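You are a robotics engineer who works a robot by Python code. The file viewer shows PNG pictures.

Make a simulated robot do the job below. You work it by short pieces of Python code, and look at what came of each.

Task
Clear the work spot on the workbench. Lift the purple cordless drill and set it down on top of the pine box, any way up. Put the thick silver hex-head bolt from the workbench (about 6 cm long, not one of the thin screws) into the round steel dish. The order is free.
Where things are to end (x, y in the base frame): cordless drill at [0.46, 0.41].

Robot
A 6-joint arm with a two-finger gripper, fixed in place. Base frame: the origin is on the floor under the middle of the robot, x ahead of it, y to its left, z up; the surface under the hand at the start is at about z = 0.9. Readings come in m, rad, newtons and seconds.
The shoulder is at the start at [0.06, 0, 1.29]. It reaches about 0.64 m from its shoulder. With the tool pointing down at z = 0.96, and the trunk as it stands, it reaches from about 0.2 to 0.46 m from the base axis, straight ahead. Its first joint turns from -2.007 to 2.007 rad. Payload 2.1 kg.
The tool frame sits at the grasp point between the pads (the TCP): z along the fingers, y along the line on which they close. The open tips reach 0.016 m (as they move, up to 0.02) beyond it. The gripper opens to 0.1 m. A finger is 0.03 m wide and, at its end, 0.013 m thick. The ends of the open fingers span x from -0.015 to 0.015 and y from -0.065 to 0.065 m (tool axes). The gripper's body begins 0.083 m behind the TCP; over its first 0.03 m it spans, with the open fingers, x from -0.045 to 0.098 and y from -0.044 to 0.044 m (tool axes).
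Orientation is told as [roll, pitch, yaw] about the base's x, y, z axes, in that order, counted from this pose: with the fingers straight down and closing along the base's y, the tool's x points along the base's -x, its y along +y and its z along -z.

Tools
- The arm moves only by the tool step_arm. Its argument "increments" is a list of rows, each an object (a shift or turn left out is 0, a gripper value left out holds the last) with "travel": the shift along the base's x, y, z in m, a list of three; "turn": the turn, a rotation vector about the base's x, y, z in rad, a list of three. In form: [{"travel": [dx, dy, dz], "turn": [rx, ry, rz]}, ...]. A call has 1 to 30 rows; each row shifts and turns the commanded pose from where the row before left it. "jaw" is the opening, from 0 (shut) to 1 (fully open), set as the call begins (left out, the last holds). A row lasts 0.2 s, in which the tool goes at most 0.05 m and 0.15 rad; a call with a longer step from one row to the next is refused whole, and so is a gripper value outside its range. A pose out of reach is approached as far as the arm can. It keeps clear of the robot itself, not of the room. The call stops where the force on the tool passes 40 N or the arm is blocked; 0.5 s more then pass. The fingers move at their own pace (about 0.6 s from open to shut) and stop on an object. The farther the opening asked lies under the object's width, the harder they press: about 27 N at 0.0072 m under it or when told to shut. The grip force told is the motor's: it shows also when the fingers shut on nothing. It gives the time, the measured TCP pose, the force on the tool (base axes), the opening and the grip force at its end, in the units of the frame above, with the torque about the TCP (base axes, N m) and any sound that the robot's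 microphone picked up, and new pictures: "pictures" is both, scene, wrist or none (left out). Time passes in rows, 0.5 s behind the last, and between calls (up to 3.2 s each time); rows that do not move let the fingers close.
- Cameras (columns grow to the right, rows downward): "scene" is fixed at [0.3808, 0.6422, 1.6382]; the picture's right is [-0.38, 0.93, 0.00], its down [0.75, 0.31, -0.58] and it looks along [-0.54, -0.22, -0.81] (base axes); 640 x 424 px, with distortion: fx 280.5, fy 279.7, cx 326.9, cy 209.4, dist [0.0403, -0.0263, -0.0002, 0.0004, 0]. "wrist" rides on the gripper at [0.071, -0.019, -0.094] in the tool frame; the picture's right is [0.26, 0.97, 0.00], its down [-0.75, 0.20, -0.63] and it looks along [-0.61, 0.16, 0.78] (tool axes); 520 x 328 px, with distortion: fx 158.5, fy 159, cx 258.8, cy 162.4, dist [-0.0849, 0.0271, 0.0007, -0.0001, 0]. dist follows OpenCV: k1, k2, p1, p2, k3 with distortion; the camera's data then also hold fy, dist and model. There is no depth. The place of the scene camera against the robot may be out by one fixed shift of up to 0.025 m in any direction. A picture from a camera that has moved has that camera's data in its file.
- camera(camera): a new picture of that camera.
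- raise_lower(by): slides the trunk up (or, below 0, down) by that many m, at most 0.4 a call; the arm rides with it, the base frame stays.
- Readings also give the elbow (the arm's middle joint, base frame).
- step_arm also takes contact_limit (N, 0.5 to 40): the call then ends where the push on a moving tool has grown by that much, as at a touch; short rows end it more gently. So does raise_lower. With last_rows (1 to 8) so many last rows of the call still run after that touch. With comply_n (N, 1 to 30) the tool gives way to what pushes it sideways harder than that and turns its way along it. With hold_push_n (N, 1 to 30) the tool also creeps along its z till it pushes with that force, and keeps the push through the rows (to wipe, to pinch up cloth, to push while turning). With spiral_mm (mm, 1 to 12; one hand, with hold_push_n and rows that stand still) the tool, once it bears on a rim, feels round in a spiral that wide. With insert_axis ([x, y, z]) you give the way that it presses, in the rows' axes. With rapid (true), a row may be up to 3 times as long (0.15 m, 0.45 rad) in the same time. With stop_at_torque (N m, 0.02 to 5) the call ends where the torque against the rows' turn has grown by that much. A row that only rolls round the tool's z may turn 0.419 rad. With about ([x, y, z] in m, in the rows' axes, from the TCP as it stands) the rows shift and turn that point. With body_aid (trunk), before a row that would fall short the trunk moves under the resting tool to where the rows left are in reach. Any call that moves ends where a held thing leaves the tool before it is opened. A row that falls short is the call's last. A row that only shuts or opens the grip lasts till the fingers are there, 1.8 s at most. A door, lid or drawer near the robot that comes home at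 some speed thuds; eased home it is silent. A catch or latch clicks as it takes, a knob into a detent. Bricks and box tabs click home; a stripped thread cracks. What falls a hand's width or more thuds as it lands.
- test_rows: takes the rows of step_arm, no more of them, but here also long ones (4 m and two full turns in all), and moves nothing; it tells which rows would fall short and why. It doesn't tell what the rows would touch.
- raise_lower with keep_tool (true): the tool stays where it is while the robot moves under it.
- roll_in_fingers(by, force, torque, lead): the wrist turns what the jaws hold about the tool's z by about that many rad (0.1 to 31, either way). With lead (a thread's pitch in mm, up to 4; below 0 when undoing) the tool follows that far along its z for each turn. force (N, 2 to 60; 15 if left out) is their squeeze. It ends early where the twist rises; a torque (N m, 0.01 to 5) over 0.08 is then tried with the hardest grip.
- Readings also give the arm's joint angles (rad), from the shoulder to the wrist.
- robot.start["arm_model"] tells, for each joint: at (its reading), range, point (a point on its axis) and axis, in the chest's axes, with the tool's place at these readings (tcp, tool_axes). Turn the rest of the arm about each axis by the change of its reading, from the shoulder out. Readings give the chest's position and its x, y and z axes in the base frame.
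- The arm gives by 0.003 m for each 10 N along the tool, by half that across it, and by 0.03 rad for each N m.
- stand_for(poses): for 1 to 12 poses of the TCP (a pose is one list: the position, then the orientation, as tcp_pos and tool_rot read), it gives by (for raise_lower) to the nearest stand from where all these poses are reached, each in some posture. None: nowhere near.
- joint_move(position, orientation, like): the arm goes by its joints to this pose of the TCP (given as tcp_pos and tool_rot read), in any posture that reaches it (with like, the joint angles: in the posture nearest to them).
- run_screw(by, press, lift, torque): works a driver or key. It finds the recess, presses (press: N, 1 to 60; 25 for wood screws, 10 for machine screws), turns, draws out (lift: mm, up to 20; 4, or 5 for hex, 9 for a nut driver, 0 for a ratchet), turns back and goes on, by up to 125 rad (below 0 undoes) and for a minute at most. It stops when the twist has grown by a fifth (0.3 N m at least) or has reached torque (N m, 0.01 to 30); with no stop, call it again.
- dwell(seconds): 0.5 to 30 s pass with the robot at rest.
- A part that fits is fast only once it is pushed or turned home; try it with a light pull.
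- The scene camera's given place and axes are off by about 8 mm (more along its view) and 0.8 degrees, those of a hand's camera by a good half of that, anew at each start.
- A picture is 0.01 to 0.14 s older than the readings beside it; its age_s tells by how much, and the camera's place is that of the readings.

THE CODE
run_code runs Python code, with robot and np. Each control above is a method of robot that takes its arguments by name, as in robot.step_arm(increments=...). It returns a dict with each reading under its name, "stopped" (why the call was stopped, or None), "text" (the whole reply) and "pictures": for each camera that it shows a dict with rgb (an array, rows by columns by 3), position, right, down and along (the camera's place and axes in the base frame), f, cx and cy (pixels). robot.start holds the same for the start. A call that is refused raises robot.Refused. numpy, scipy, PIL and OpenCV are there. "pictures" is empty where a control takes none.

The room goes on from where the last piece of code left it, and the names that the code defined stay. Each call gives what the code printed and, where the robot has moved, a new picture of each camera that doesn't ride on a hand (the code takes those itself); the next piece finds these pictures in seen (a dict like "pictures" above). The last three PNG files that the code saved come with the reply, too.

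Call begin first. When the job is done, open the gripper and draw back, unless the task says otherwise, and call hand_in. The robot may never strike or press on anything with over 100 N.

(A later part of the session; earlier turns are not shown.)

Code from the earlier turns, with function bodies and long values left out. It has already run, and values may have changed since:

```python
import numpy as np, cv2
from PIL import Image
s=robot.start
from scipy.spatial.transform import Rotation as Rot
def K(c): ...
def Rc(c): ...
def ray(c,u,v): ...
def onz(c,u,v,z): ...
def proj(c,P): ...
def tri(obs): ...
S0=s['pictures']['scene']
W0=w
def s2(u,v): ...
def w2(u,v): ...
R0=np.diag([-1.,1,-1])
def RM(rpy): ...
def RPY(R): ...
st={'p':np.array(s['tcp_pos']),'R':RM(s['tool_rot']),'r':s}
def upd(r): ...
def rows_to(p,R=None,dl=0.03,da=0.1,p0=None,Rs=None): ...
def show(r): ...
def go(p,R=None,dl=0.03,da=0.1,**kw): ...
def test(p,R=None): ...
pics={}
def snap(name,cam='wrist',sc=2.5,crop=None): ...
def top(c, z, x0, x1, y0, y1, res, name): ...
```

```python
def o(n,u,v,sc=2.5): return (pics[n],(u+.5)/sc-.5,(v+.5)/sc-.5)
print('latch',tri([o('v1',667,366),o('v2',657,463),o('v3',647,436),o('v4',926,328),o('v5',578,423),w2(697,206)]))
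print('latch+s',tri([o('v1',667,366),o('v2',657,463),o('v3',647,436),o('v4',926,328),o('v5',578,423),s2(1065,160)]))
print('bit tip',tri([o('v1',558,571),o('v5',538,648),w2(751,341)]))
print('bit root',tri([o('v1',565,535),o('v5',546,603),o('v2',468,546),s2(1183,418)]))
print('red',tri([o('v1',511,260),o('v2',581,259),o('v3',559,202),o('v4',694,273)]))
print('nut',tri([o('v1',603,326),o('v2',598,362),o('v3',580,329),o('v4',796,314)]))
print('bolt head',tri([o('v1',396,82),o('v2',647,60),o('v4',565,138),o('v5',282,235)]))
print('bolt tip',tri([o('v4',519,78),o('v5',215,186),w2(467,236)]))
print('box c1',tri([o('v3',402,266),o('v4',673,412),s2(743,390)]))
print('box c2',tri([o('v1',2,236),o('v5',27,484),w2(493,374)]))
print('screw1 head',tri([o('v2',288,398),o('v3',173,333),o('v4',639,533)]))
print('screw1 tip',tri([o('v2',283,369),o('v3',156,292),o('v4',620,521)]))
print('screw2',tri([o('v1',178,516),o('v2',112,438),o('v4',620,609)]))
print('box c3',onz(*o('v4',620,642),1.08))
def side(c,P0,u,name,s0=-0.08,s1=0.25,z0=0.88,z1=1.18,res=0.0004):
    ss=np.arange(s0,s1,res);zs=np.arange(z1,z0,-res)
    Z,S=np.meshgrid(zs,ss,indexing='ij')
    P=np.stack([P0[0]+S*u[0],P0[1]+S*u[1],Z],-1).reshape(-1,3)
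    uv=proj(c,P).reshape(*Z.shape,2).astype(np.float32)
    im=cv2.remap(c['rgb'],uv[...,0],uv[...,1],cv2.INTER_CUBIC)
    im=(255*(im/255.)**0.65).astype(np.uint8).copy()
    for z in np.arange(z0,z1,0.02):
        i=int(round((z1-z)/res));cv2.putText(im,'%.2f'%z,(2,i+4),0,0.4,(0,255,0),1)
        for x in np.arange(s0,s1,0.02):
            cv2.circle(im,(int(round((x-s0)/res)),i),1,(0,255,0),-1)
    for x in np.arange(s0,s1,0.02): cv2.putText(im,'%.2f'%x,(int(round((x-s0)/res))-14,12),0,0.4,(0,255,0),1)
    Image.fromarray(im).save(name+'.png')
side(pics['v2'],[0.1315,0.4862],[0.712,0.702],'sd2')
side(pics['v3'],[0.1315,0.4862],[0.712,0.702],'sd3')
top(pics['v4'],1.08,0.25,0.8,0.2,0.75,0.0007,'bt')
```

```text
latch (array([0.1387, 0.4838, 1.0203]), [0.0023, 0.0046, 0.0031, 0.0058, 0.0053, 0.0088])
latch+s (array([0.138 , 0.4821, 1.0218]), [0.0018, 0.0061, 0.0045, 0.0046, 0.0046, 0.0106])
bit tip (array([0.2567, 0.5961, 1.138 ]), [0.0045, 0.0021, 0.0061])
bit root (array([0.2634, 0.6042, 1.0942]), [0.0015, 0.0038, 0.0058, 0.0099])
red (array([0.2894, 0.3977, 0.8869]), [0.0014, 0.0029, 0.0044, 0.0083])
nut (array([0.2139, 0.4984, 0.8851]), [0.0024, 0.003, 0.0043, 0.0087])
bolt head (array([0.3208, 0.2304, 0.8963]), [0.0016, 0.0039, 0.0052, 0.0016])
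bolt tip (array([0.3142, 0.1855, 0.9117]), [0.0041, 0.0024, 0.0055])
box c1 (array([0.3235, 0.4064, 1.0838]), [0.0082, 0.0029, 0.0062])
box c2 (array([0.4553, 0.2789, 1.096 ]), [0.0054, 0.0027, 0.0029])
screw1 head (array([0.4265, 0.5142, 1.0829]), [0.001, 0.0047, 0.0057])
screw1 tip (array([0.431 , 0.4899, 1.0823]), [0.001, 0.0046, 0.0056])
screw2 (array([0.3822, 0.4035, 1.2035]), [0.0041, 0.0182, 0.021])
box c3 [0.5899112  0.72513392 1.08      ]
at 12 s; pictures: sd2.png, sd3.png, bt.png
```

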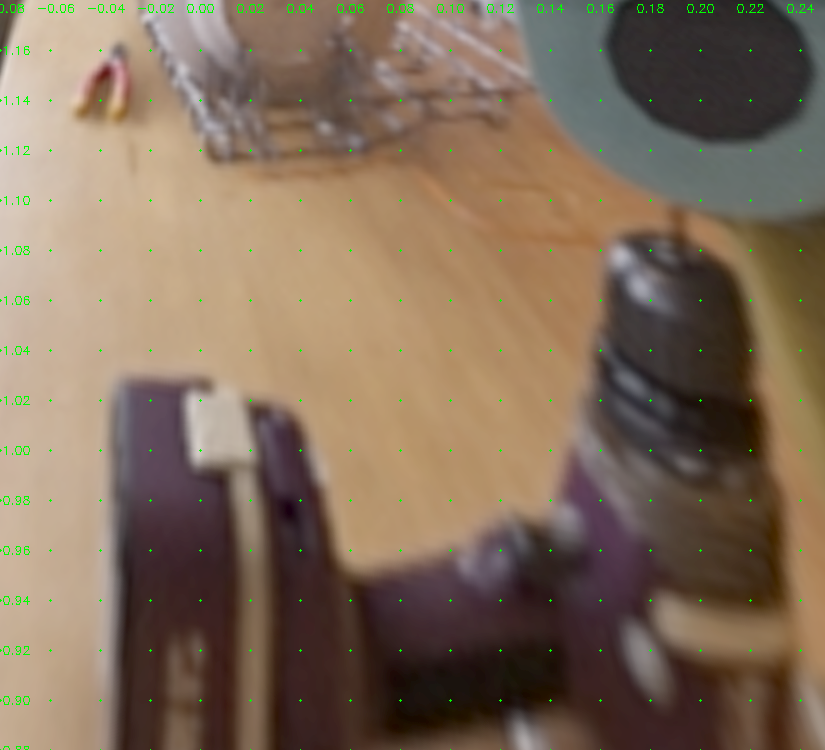

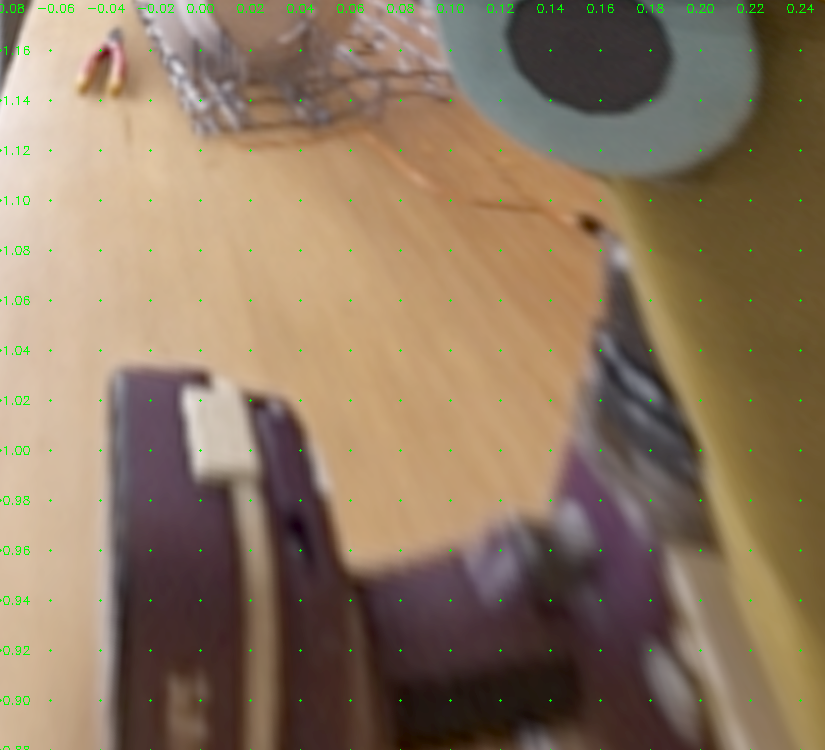

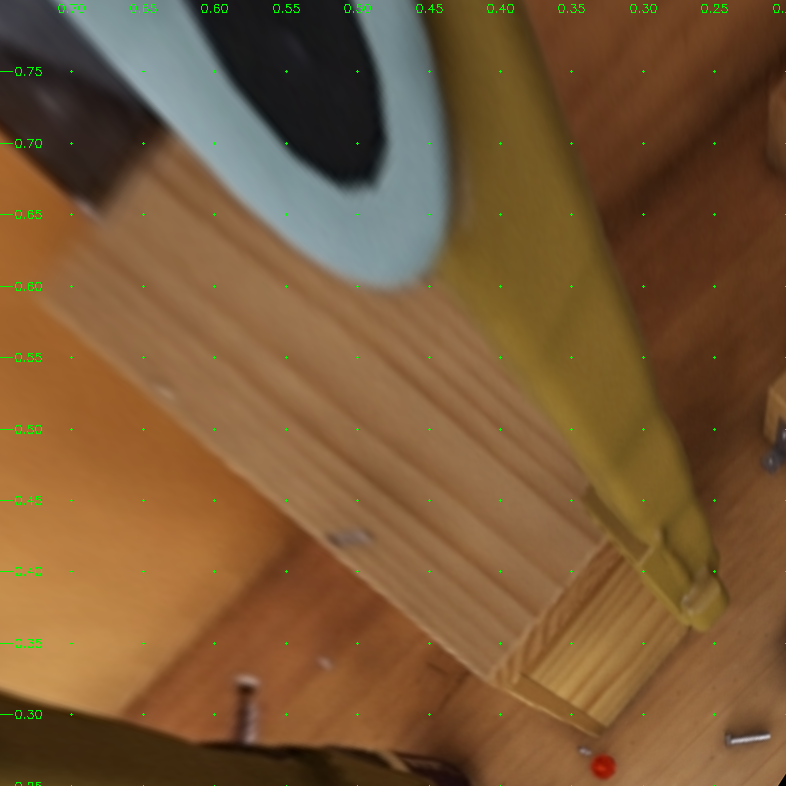

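```python
from scipy.optimize import least_squares
pics['w0']=W0;pics['S']=S0
def O(n,u,v,sc=2.5): return (n,(u+.5)/sc-.5,(v+.5)/sc-.5)
def OS(u,v): return ('S',40+(u+.5)/4-.5,220+(v+.5)/4-.5)
def OW(u,v): return O('w0',u,v,2)
OBS={
'latch':[O('v1',667,366),O('v2',657,463),O('v3',647,436),O('v4',926,328),O('v5',578,423),OW(697,206),OS(1065,160)],
'bittip':[O('v1',558,571),O('v5',538,648),OW(751,341)],
'red':[O('v1',511,260),O('v2',581,259),O('v3',559,202),O('v4',694,273),OW(584,244),OS(862,404)],
'nut':[O('v1',603,326),O('v2',598,362),O('v3',580,329),O('v4',796,314),OS(1056,351)],
'bhead':[O('v1',396,82),O('v2',647,60),O('v4',565,138),O('v5',282,235),OW(495,240),OS(612,351)],
'btip':[O('v4',519,77),O('v5',214,185),OW(466,236),OS(537,334)],
'c1':[O('v3',402,266),O('v4',673,412),OS(743,390),OW(594,317)],
'c2':[O('v5',27,484),OW(493,374),OS(277,617)],
's1h':[O('v2',288,398),O('v3',173,333),O('v4',639,533),OS(818,714)],
's1t':[O('v2',283,369),O('v3',156,292),O('v4',620,521),OS(762,702),OW(618,377)],
'pl1':[O('v1',937,459),O('v2',712,577),O('v3',711,577),O('v5',1001,411),O('S',1145,531)],
'pl2':[O('v1',961,446),O('v2',732,578),O('v3',733,577),O('v5',1032,387),O('S',1131,506)],
'conn':[O('v1',673,537),O('v3',462,531),O('v5',723,554),OW(836,276),O('S',1227,961)],
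'sm':[O('v1',504,288),O('v2',546,271),O('v3',521,217),O('v4',688,306),OS(887,462)],
}
def corr(c,x):
    R=Rc(c);d=dict(c)
    Rn=Rot.from_rotvec(x[3:6]).as_matrix()@R
    d['position']=np.array(c['position'])+R.T@x[:3];d['right'],d['down'],d['along']=Rn
    return d
def BA(OBS):
    names=list(OBS);views=sorted({n for v in OBS.values() for n,_,_ in v if n!='S'})
    P0=np.array([tri([(pics[n],u,v) for n,u,v in OBS[k]])[0] for k in names])
    def cams(x):
        C={'S':corr(S0,x[6:12])}
        for i,n in enumerate(views): C[n]=corr(corr(pics[n],x[:6]),x[12+6*i:18+6*i])
        return C
    nc=12+6*len(views)
    def f(x):
        C=cams(x);P=x[nc:].reshape(-1,3);res=[]
        for k,p in zip(names,P):
            for n,u,v in OBS[k]: res+=list((proj(C[n],p)[0]-[u,v])/0.6)
        res+=list(x[:3]/0.004)+list(x[3:6]/0.008)+list(x[6:9]/0.015)+list(x[9:12]/0.012)
        res+=list((x[12:nc].reshape(-1,6)/np.array([.001]*3+[.003]*3)).ravel())
        return np.array(res)
    sol=least_squares(f,np.r_[np.zeros(nc),P0.ravel()],loss='soft_l1',x_scale=0.01)
    x=sol.x;print('wrist',x[:6].round(4),'scene',x[6:12].round(4))
    C=cams(x);PP={}
    for k,p in zip(names,x[nc:].reshape(-1,3)):
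        PP[k]=p;print(k,p.round(4),[round(float(np.linalg.norm(proj(C[n],p)[0]-[u,v])),1) for n,u,v in OBS[k]])
    return x,C,PP
X,C,PP=BA(OBS)
```

```text
wrist [-0.      0.0055  0.0021  0.0138  0.0023  0.0022] scene [ 0.0012  0.005   0.0072  0.0071  0.0141 -0.0048]
latch [0.1426 0.4838 1.0333] [0.7, 0.5, 0.4, 0.4, 0.2, 0.9, 0.3]
bittip [0.2621 0.6008 1.1445] [0.2, 0.2, 0.3]
red [0.2875 0.4024 0.9056] [0.5, 0.2, 0.4, 0.1, 0.2, 0.1]
nut [0.2144 0.4994 0.9051] [0.1, 0.5, 0.2, 0.4, 0.4]
bhead [0.3197 0.2412 0.9098] [0.1, 0.3, 0.9, 0.5, 0.6, 0.4]
btip [0.3269 0.189  0.9081] [0.7, 0.1, 0.4, 0.4]
c1 [0.3259 0.41   1.0904] [0.9, 0.5, 0.2, 3.8]
c2 [0.4754 0.2844 1.0932] [0.4, 0.8, 0.1]
s1h [0.4186 0.5103 1.0963] [0.3, 0.3, 0.1, 0.1]
s1t [0.4235 0.4876 1.095 ] [0.3, 0.1, 0.1, 0.2, 0.6]
pl1 [-0.2256  0.8163  0.9114] [0.5, 0.3, 0.3, 0.1, 0.1]
pl2 [-0.259   0.7949  0.9109] [0.3, 0.3, 0.2, 0.2, 0.0]
conn [0.2071 0.9412 0.9068] [0.4, 0.2, 0.3, 0.3, 0.0]
sm [0.3103 0.4325 0.9018] [0.2, 0.5, 0.2, 0.0, 0.2]
at 12 s; pictures: none, as the robot has not moved
```

```python
def cw(c): return corr(c,X[:6])
def cs(c): return corr(c,X[6:12])
L=PP['latch'];u=PP['bittip'][:2]-L[:2];u/=np.linalg.norm(u);print(u,np.degrees(np.arctan2(u[1],u[0])))
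side(C['v2'],L,u,'sd2')
side(C['v3'],L,u,'sd3')
Image.fromarray((255*(S0['rgb'][235:370,270:370]/255.)**0.65).astype(np.uint8)).resize((800,1080),Image.LANCZOS).save('d.png')
def t(*a): return tri([(C[n],u_,v_) for n,u_,v_ in a])
print('chuck tip',t(O('v1',565,533),O('v5',546,601),OS(1183,418)))
print('batt top corner near -y side',t(O('v5',541,360),O('v1',663,306),O('v3',688,405)))
for z in [0.94,0.95,0.96]:
    print(z,onz(C['S'],*OS(1105,285)[1:],z),onz(C['S'],*OS(1130,345)[1:],z),onz(C['S'],*OS(1142,368)[1:],z))
print('box far',onz(C['v4'],*O('v4',620,642)[1:],1.091),'screw2',onz(C['v4'],*O('v4',620,609)[1:],1.093),onz(C['v2'],*O('v2',112,438)[1:],1.093),onz(C['v1'],*O('v1',178,516)[1:],1.093))
```

```text
[0.71479698 0.69933202] 44.37343678612599
chuck tip (array([0.2642, 0.6033, 1.1032]), [0.0011, 0.0012, 0.0002])
batt top corner near -y side (array([0.1337, 0.4315, 1.0305]), [0.0071, 0.0008, 0.0076])
0.94 [0.1735636  0.51766497 0.94      ] [0.20144782 0.54642085 0.94      ] [0.21112096 0.55829708 0.94      ]
0.95 [0.17656039 0.51948685 0.95      ] [0.20404017 0.54782564 0.95      ] [0.213573   0.55952961 0.95      ]
0.96 [0.17955718 0.52130873 0.96      ] [0.20663251 0.54923043 0.96      ] [0.21602504 0.56076214 0.96      ]
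box far [0.59359238 0.72899495 1.091     ] screw2 [0.52905994 0.63744006 1.093     ] [0.52734062 0.63302432 1.093     ] [0.66484449 0.51936365 1.093     ]
at 12 s; pictures: sd2.png, sd3.png, d.png
```

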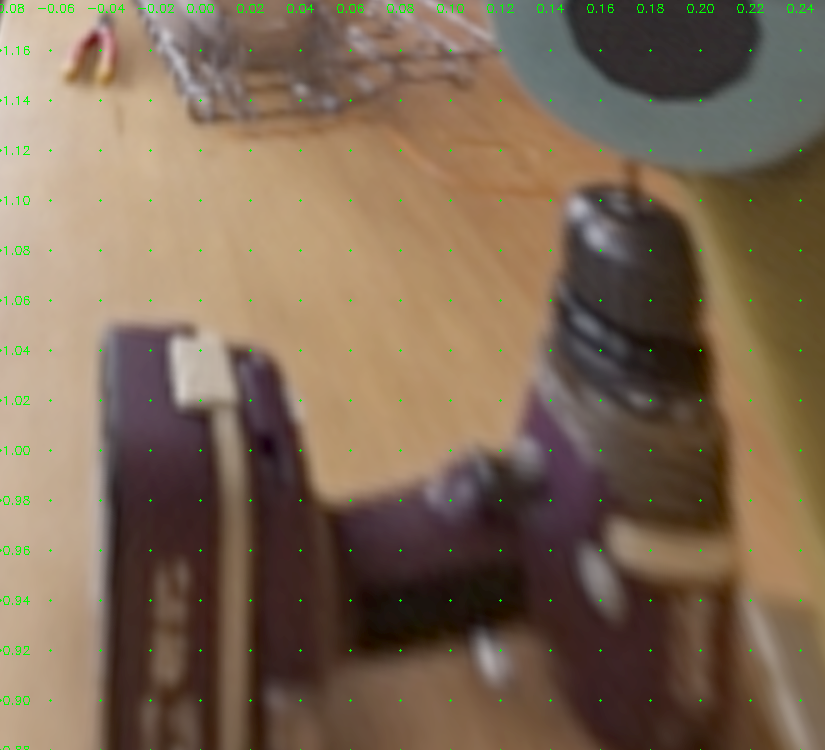

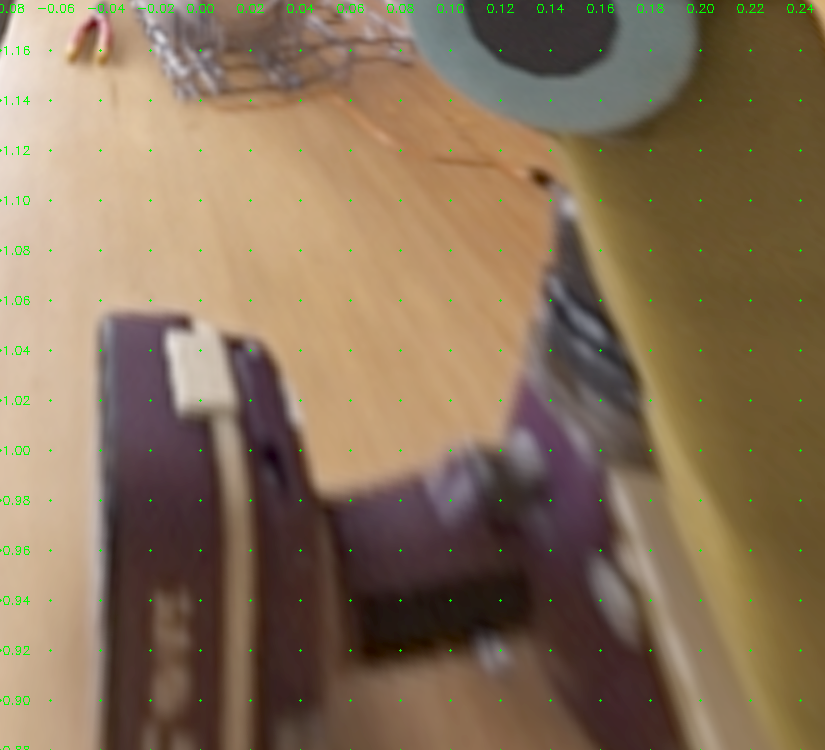

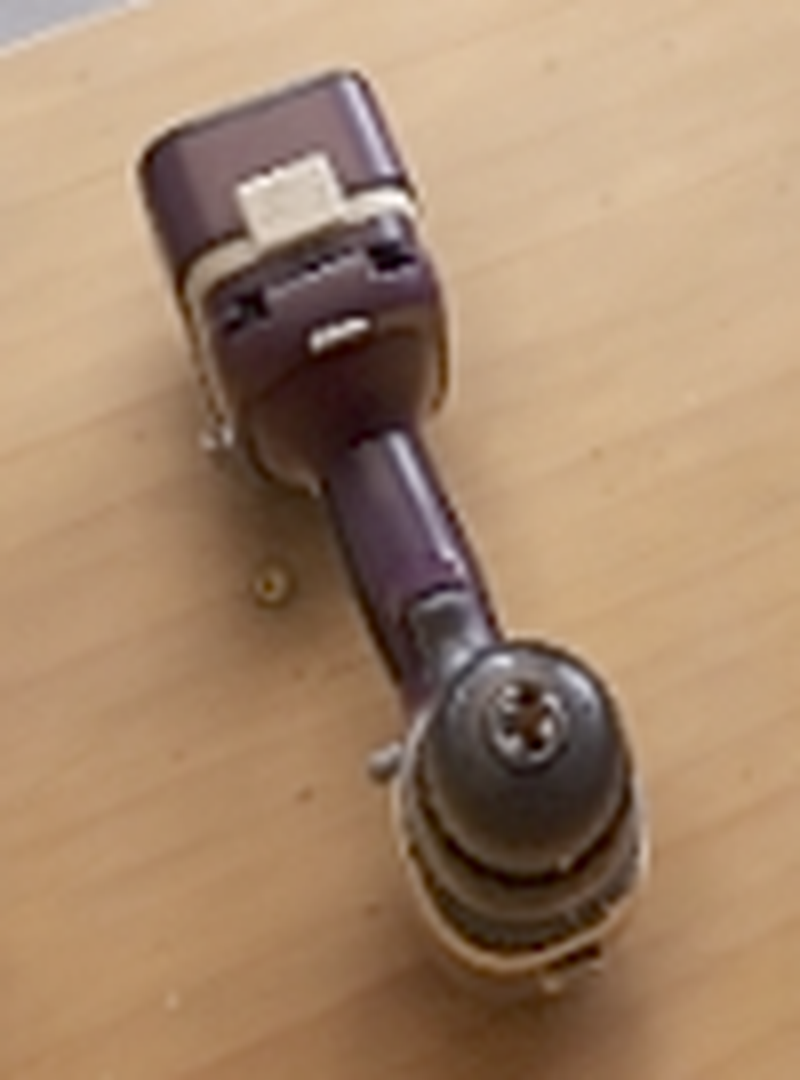

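```python
print('thing near handle',t(O('v2',562,403),O('v3',541,376),OS(1112,441)))
r=robot.raise_lower(by=-0.1,keep_tool=True);upd(r);show(r)
bd=PP['bhead']-PP['btip'];yawb=np.arctan2(bd[1],bd[0]);print(yawb)
Bc=PP['btip']+0.58*bd
go([0.30,0.215,1.12],RM([0,0,yawb]))
go([Bc[0],Bc[1],0.98],RM([0,0,yawb]),jaw=0.5)
snap('b1')
```

```text
thing near handle (array([0.2357, 0.5564, 0.9283]), [0.008, 0.0091, 0.017])
{'stopped': None, 'tcp_pos': [0.0193, 0.3911, 1.1686], 'tool_rot': [0.0, -0.002, 0.755], 'wrist_force': [-0.5, -0.2, -0.3], 'torque': [-0.01, 0.03, 0.0], 'width': 0.1, 'grip_force': 0.0, 'joint angles': [-1.676, 0.977, 0.0, 0.443, -0.002, 1.719, 0.922], 'elbow': [0.0396, 0.1964, 1.3302], 'chest position': [-0.0005, -0.0004, 1.2319]}
  > out of reach, approached as far as the arm can: row 1
  > trunk travel left (down, up): [-0.866, 0.124]
1.708740935624105
{'stopped': None, 'tcp_pos': [0.3003, 0.2138, 1.121], 'tool_rot': [0.0, 0.0, 1.706], 'wrist_force': [0.0, 0.2, 0.1], 'torque': [0.0, 0.0, -0.02], 'width': 0.1, 'grip_force': 0.0, 'joint angles': [-0.73, 0.497, 0.0, 1.564, 0.0, 1.079, -0.977], 'elbow': [0.1604, 0.0883, 1.4112], 'chest position': [-0.0008, -0.0003, 1.232]}
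  > joints allow a turn about the tool's z of: [3.84, -1.92]
  > trunk travel left (down, up): [-0.866, 0.124]
{'stopped': None, 'tcp_pos': [0.3218, 0.2178, 0.9814], 'tool_rot': [0.005, 0.003, 1.704], 'wrist_force': [0.4, 0.1, 0.2], 'torque': [0.0, -0.01, 0.01], 'width': 0.0503, 'grip_force': 0.1, 'joint angles': [-0.696, 0.927, 0.0, 1.546, 0.0, 0.674, -1.009], 'elbow': [0.2046, 0.1243, 1.3414], 'chest position': [-0.0001, -0.0005, 1.232]}
  > joints allow a turn about the tool's z of: [4.014, -1.92]
  > trunk travel left (down, up): [-0.866, 0.124]
at 18 s; pictures: scene, b1.png
```

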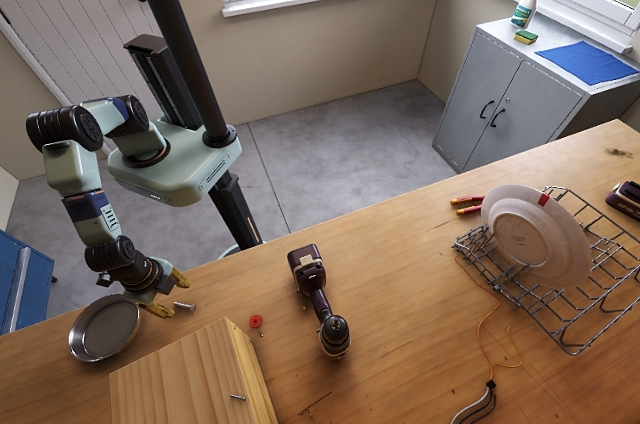

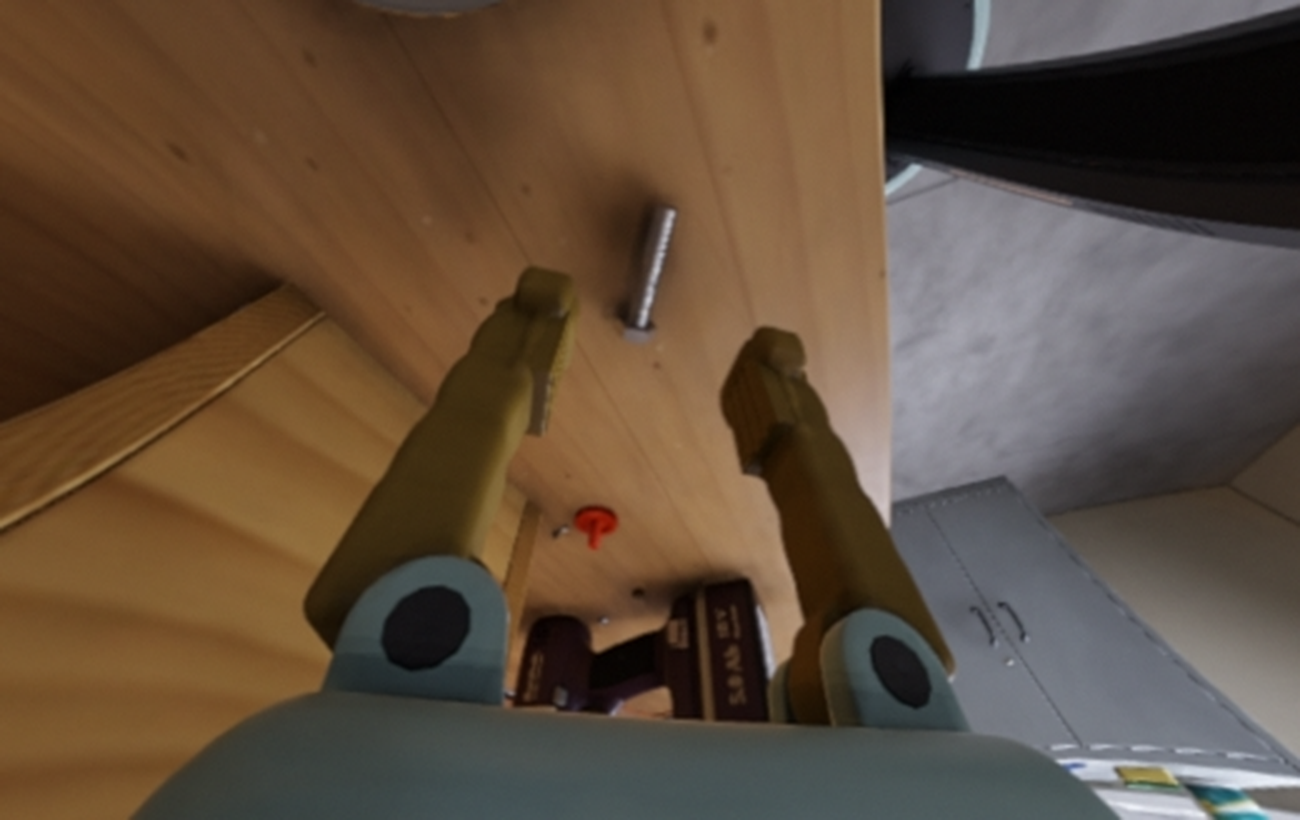

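```python
C['b1']=cw(pics['b1'])
print('tip',onz(C['b1'],*O('b1',665,208)[1:],0.908),'head',onz(C['b1'],*O('b1',638,332)[1:],0.911))
print(t(O('b1',665,208),O('v4',519,77),O('v5',214,185),OS(537,334)),t(O('b1',638,332),O('v1',396,82),O('v2',647,60),O('v4',565,138),O('v5',282,235)))
print('small',t(O('b1',603,621),O('v2',562,403),O('v3',541,376)))
for z in (0.93,0.94):
  for n,pts in (('S',[OS(118,470),OS(205,567),OS(398,375),OS(300,296),OS(185,350),OS(320,520)]),('v4',[O('v4',410,80),O('v4',330,160),O('v4',235,108),O('v4',160,15),O('v4',385,148),O('v4',392,5)])):
    P=np.array([onz(C[n],a,b,z)[:2] for _,a,b in pts])
    A=np.c_[2*P,np.ones(len(P))];x=np.linalg.lstsq(A,(P**2).sum(1),rcond=None)[0];print(z,n,x[:2],np.sqrt(x[2]+x[0]**2+x[1]**2))
Image.fromarray((255*(pics['b1']['rgb'][220:295,195:320]/255.)**0.55).astype(np.uint8)).resize((1250,750),Image.BICUBIC).save('d.png')
side(C['b1'],L,u,'sd3')
```

```text
tip [0.32550945 0.18884061 0.908     ] head [0.31525586 0.24283961 0.911     ]
(array([0.3264, 0.1891, 0.9081]), [0.0009, 0.0009, 0.0005, 0.0013]) (array([0.3181, 0.2414, 0.9126]), [0.0026, 0.0003, 0.0011, 0.0026, 0.0019])
small (array([0.2229, 0.5761, 0.9056]), [0.0008, 0.0005, 0.0011])
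0.93 S [0.43263672 0.08599162] 0.07706087159701352
0.93 v4 [0.43838765 0.08727104] 0.07842944874612774
0.94 S [0.43188666 0.09395914] 0.07595912238843439
0.94 v4 [0.43311459 0.09184388] 0.07627854373106968
at 18 s; pictures: d.png, sd3.png
```

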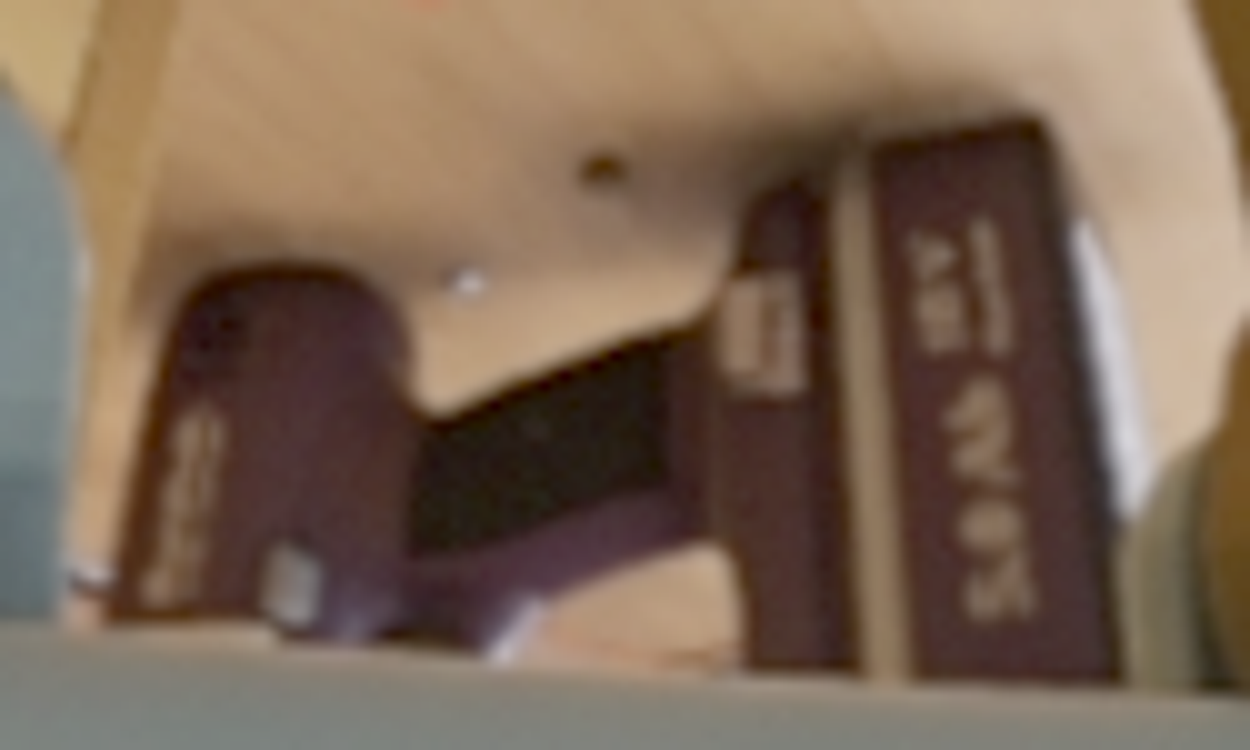

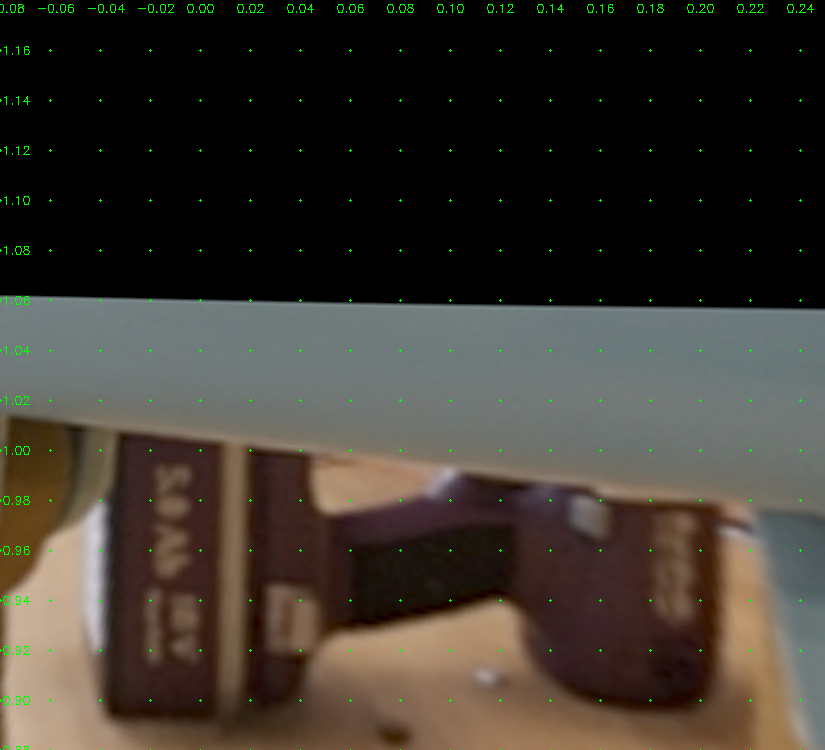

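```python
Rb=RM([0,0,1.74])
go([0.3208,0.219,0.94],Rb,jaw=0.35)
snap('b2')
r=go([0.3208,0.219,0.914],Rb,dl=0.002,contact_limit=3)
snap('b3')
```

```text
{'stopped': None, 'tcp_pos': [0.32, 0.2222, 0.9384], 'tool_rot': [-0.004, 0.003, 1.747], 'wrist_force': [0.3, 0.3, -0.4], 'torque': [0.0, 0.02, 0.02], 'width': 0.035, 'grip_force': 0.1, 'joint angles': [-0.707, 1.07, 0.0, 1.494, -0.007, 0.576, -1.035], 'elbow': [0.2177, 0.132, 1.312], 'chest position': [-0.0007, -0.0007, 1.232]}
  > joints allow a turn about the tool's z of: [4.014, -1.92]
  > trunk travel left (down, up): [-0.866, 0.124]
{'stopped': "stopped in row 12: the force on the tool changed by as much as was asked; the commanded pose now lies on the row's line, as far along as the tool got", 'tcp_pos': [0.323, 0.2195, 0.9202], 'tool_rot': [0.0, -0.006, 1.736], 'wrist_force': [-0.7, 0.7, 0.2], 'torque': [-0.03, 0.0, 0.01], 'width': 0.035, 'grip_force': 0.1, 'joint angles': [-0.689, 1.138, 0.0, 1.457, 0.009, 0.541, -1.056], 'elbow': [0.2237, 0.1339, 1.3009], 'chest position': [-0.0006, -0.0007, 1.232]}
  > joints allow a turn about the tool's z of: [4.014, -1.92]
  > trunk travel left (down, up): [-0.868, 0.122]
  > stopped in row 12: the force on the tool changed by as much as was asked; the commanded pose now lies on the row's line, as far along as the tool got
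at 22 s; pictures: scene, b2.png, b3.png
```

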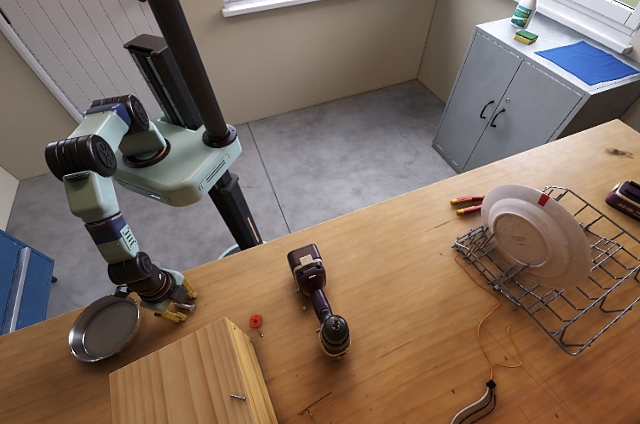

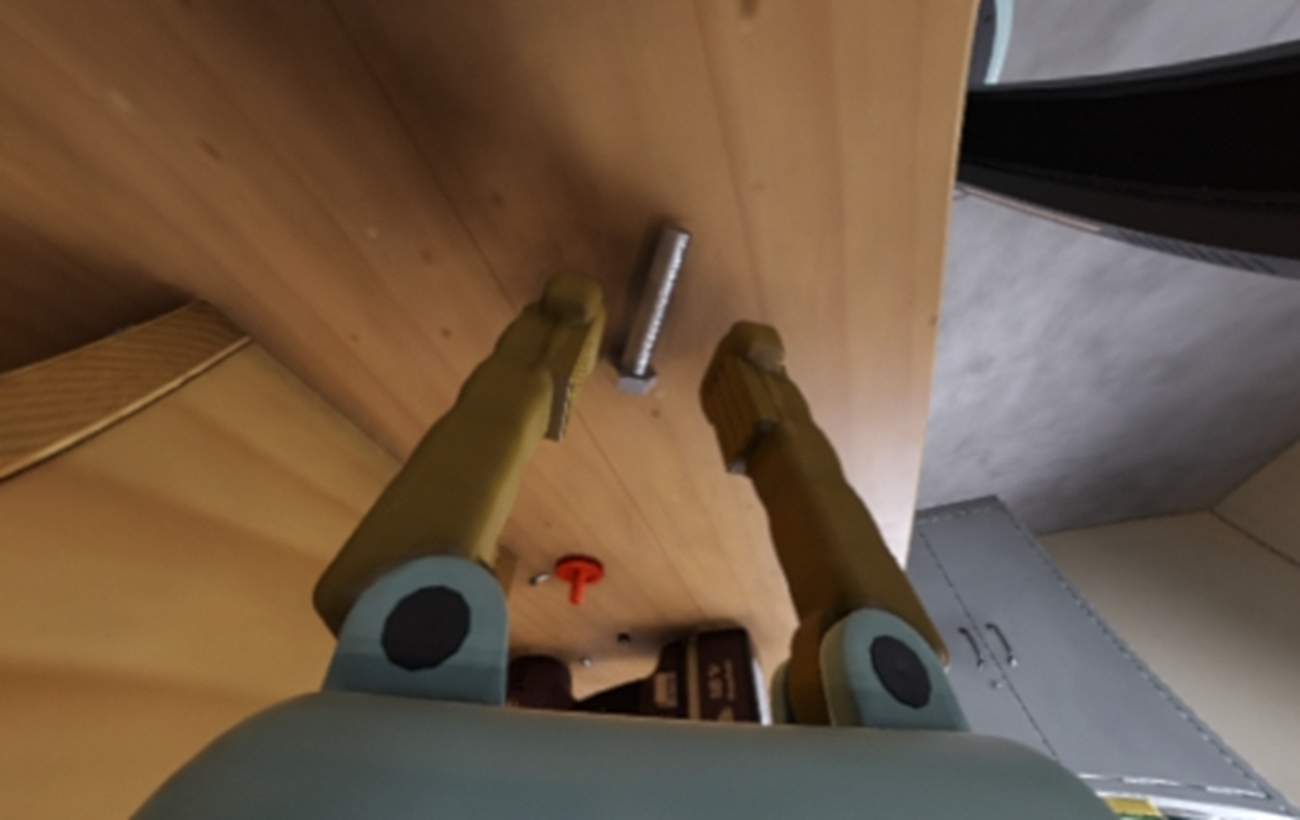

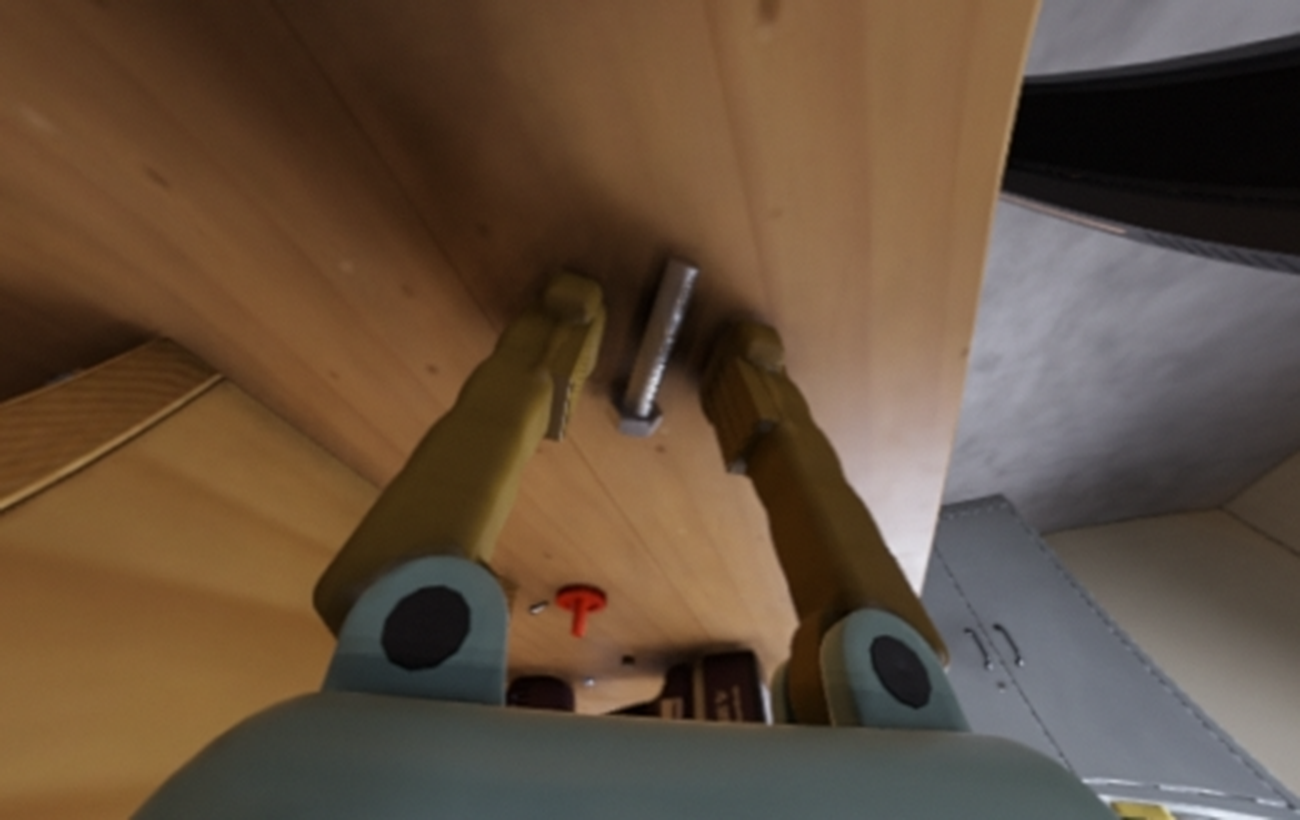

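```python
def step(rows,**kw):
    r=robot.step_arm(increments=rows,**kw);upd(r);show(r);return r
Z={'travel':[0,0,0]}
step([{'travel':[-0.001,0,0.0015]}])
step([Z]*6,jaw=0.0)
snap('b4')
step([{'travel':[0,0,0.01]}]*8)
snap('b5')
```

```text
{'stopped': None, 'tcp_pos': [0.3206, 0.2194, 0.9205], 'tool_rot': [0.0, -0.006, 1.738], 'wrist_force': [-0.4, -0.8, -0.3], 'torque': [0.0, -0.03, 0.0], 'width': 0.035, 'grip_force': 0.1, 'joint angles': [-0.695, 1.129, 0.0, 1.471, 0.009, 0.536, -1.051], 'elbow': [0.2201, 0.1342, 1.3012], 'chest position': [-0.0005, -0.0006, 1.232]}
  > joints allow a turn about the tool's z of: [4.014, -1.92]
  > trunk travel left (down, up): [-0.868, 0.122]
{'stopped': None, 'tcp_pos': [0.322, 0.2186, 0.9213], 'tool_rot': [0.0, -0.006, 1.738], 'wrist_force': [0.0, 0.0, 0.6], 'torque': [-0.01, 0.0, 0.02], 'width': 0.0093, 'grip_force': 26.8, 'joint angles': [-0.693, 1.131, 0.0, 1.471, 0.009, 0.536, -1.051], 'elbow': [0.2219, 0.1338, 1.2982], 'chest position': [-0.0004, -0.0006, 1.232]}
  > mean force: [0.12, -0.18, 0.15]
  > joints allow a turn about the tool's z of: [4.014, -1.92]
  > trunk travel left (down, up): [-0.868, 0.122]
{'stopped': None, 'tcp_pos': [0.3217, 0.2181, 1.001], 'tool_rot': [0.0, -0.006, 1.738], 'wrist_force': [-0.3, -1.0, -1.2], 'torque': [-0.01, 0.03, 0.0], 'width': 0.0093, 'grip_force': 27.1, 'joint angles': [-0.691, 0.85, 0.0, 1.574, 0.007, 0.712, -1.052], 'elbow': [0.202, 0.1168, 1.3551], 'chest position': [-0.0005, -0.0006, 1.232]}
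  > joints allow a turn about the tool's z of: [4.014, -1.92]
  > trunk travel left (down, up): [-0.868, 0.122]
at 26 s; pictures: scene, b4.png, b5.png
```

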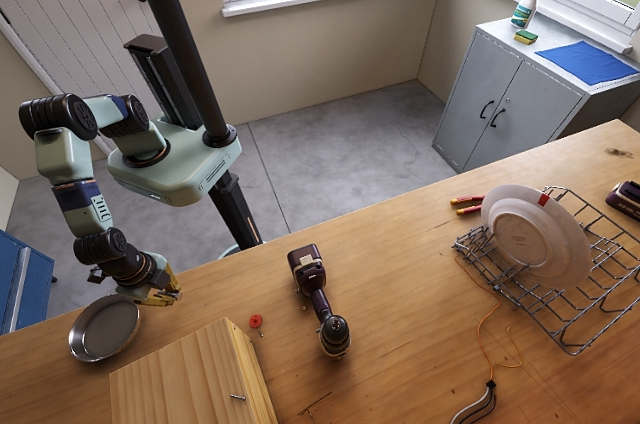

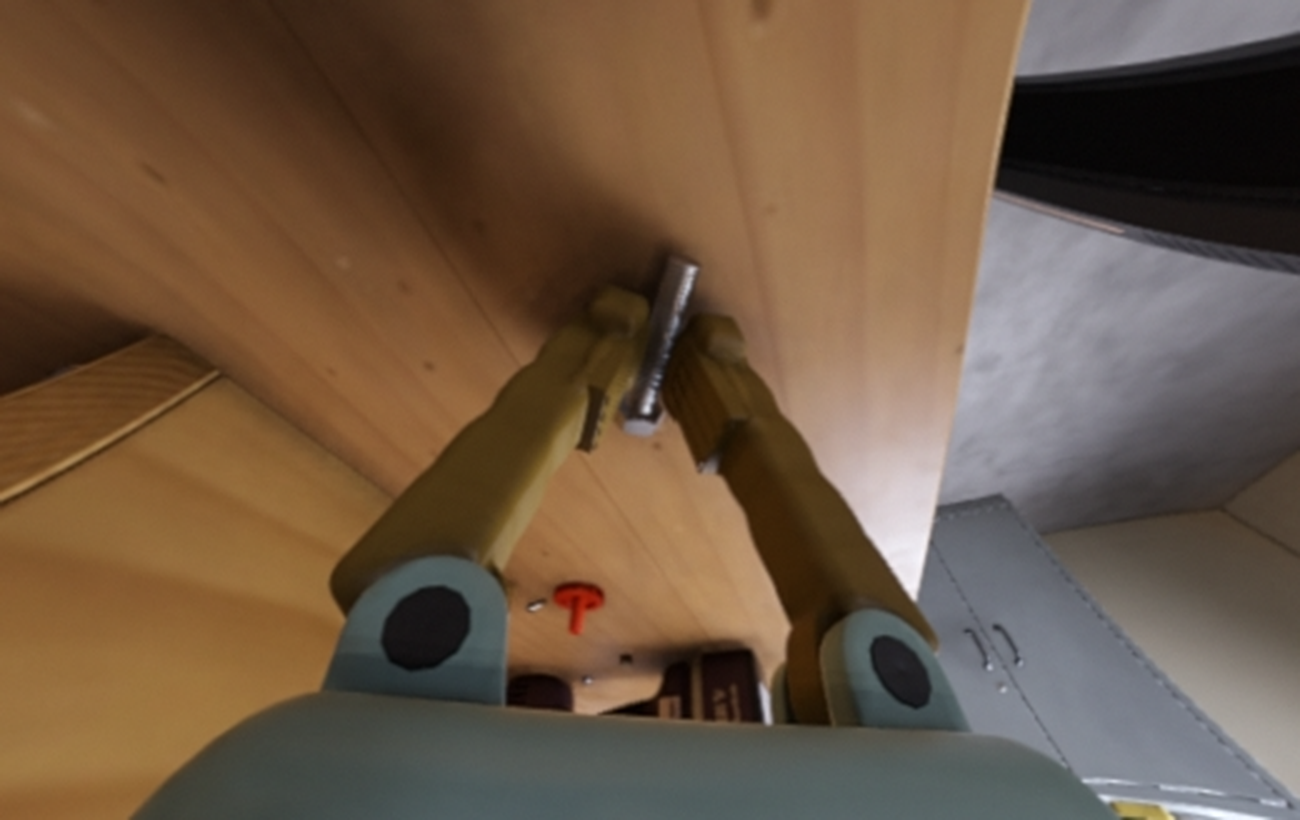

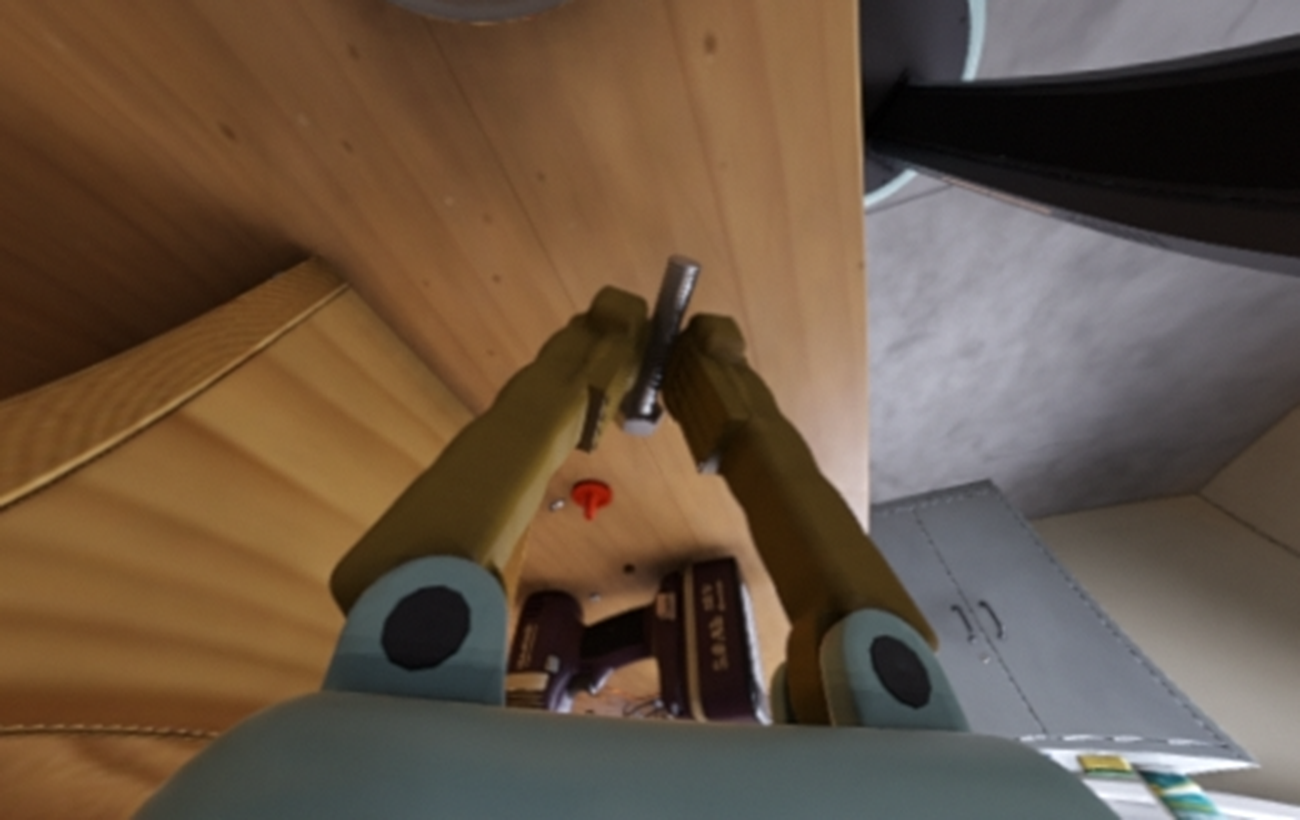

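```python
Rd=RM([0,0,1.2])
test([0.432,0.092,1.0],Rd)
go([0.432,0.092,1.0],Rd,dl=0.02)
snap('b6')
go([0.432,0.092,0.945],Rd,dl=0.015)
r=go([0.432,0.092,0.918],Rd,dl=0.002,contact_limit=2.5)
snap('b7')
```

```text
every row is in reach
{'stopped': 'stopped in row 8: the held thing left the tool; the commanded pose is now the measured one', 'tcp_pos': [0.3941, 0.1372, 0.9996], 'tool_rot': [0.001, -0.002, 1.382], 'wrist_force': [-0.5, 0.4, 0.3], 'torque': [0.01, -0.01, 0.01], 'width': 0.0001, 'grip_force': 23.8, 'joint angles': [-0.379, 0.941, 0.0, 1.388, 0.005, 0.815, -1.005], 'elbow': [0.2396, 0.0723, 1.3357], 'chest position': [-0.0003, 0.0017, 1.2336]}
  > joints allow a turn about the tool's z of: [4.014, -1.92]
  > trunk travel left (down, up): [-0.867, 0.123]
  > stopped in row 8: the held thing left the tool; the commanded pose is now the measured one
{'stopped': None, 'tcp_pos': [0.4312, 0.0893, 0.9468], 'tool_rot': [0.0, 0.001, 1.199], 'wrist_force': [0.0, -0.4, 0.1], 'torque': [0.01, 0.02, 0.05], 'width': 0.0001, 'grip_force': 23.6, 'joint angles': [-0.234, 1.206, 0.0, 1.124, 0.0, 0.812, -0.965], 'elbow': [0.2687, 0.0474, 1.2855], 'chest position': [-0.0008, -0.0008, 1.233]}
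  > joints allow a turn about the tool's z of: [3.84, -1.92]
  > trunk travel left (down, up): [-0.867, 0.123]
{'stopped': "stopped in row 11: the force on the tool changed by as much as was asked; the commanded pose now lies on the row's line, as far along as the tool got", 'tcp_pos': [0.4339, 0.0928, 0.9305], 'tool_rot': [-0.002, 0.001, 1.199], 'wrist_force': [0.4, 0.3, -0.1], 'torque': [-0.01, -0.02, 0.01], 'width': 0.0001, 'grip_force': 23.9, 'joint angles': [-0.241, 1.276, 0.0, 1.054, 0.0, 0.812, -0.96], 'elbow': [0.2719, 0.0542, 1.2691], 'chest position': [-0.0009, -0.0009, 1.233]}
  > joints allow a turn about the tool's z of: [3.84, -1.92]
  > trunk travel left (down, up): [-0.868, 0.122]
  > stopped in row 11: the force on the tool changed by as much as was asked; the commanded pose now lies on the row's line, as far along as the tool got
at 32 s; pictures: scene, b6.png, b7.png
```

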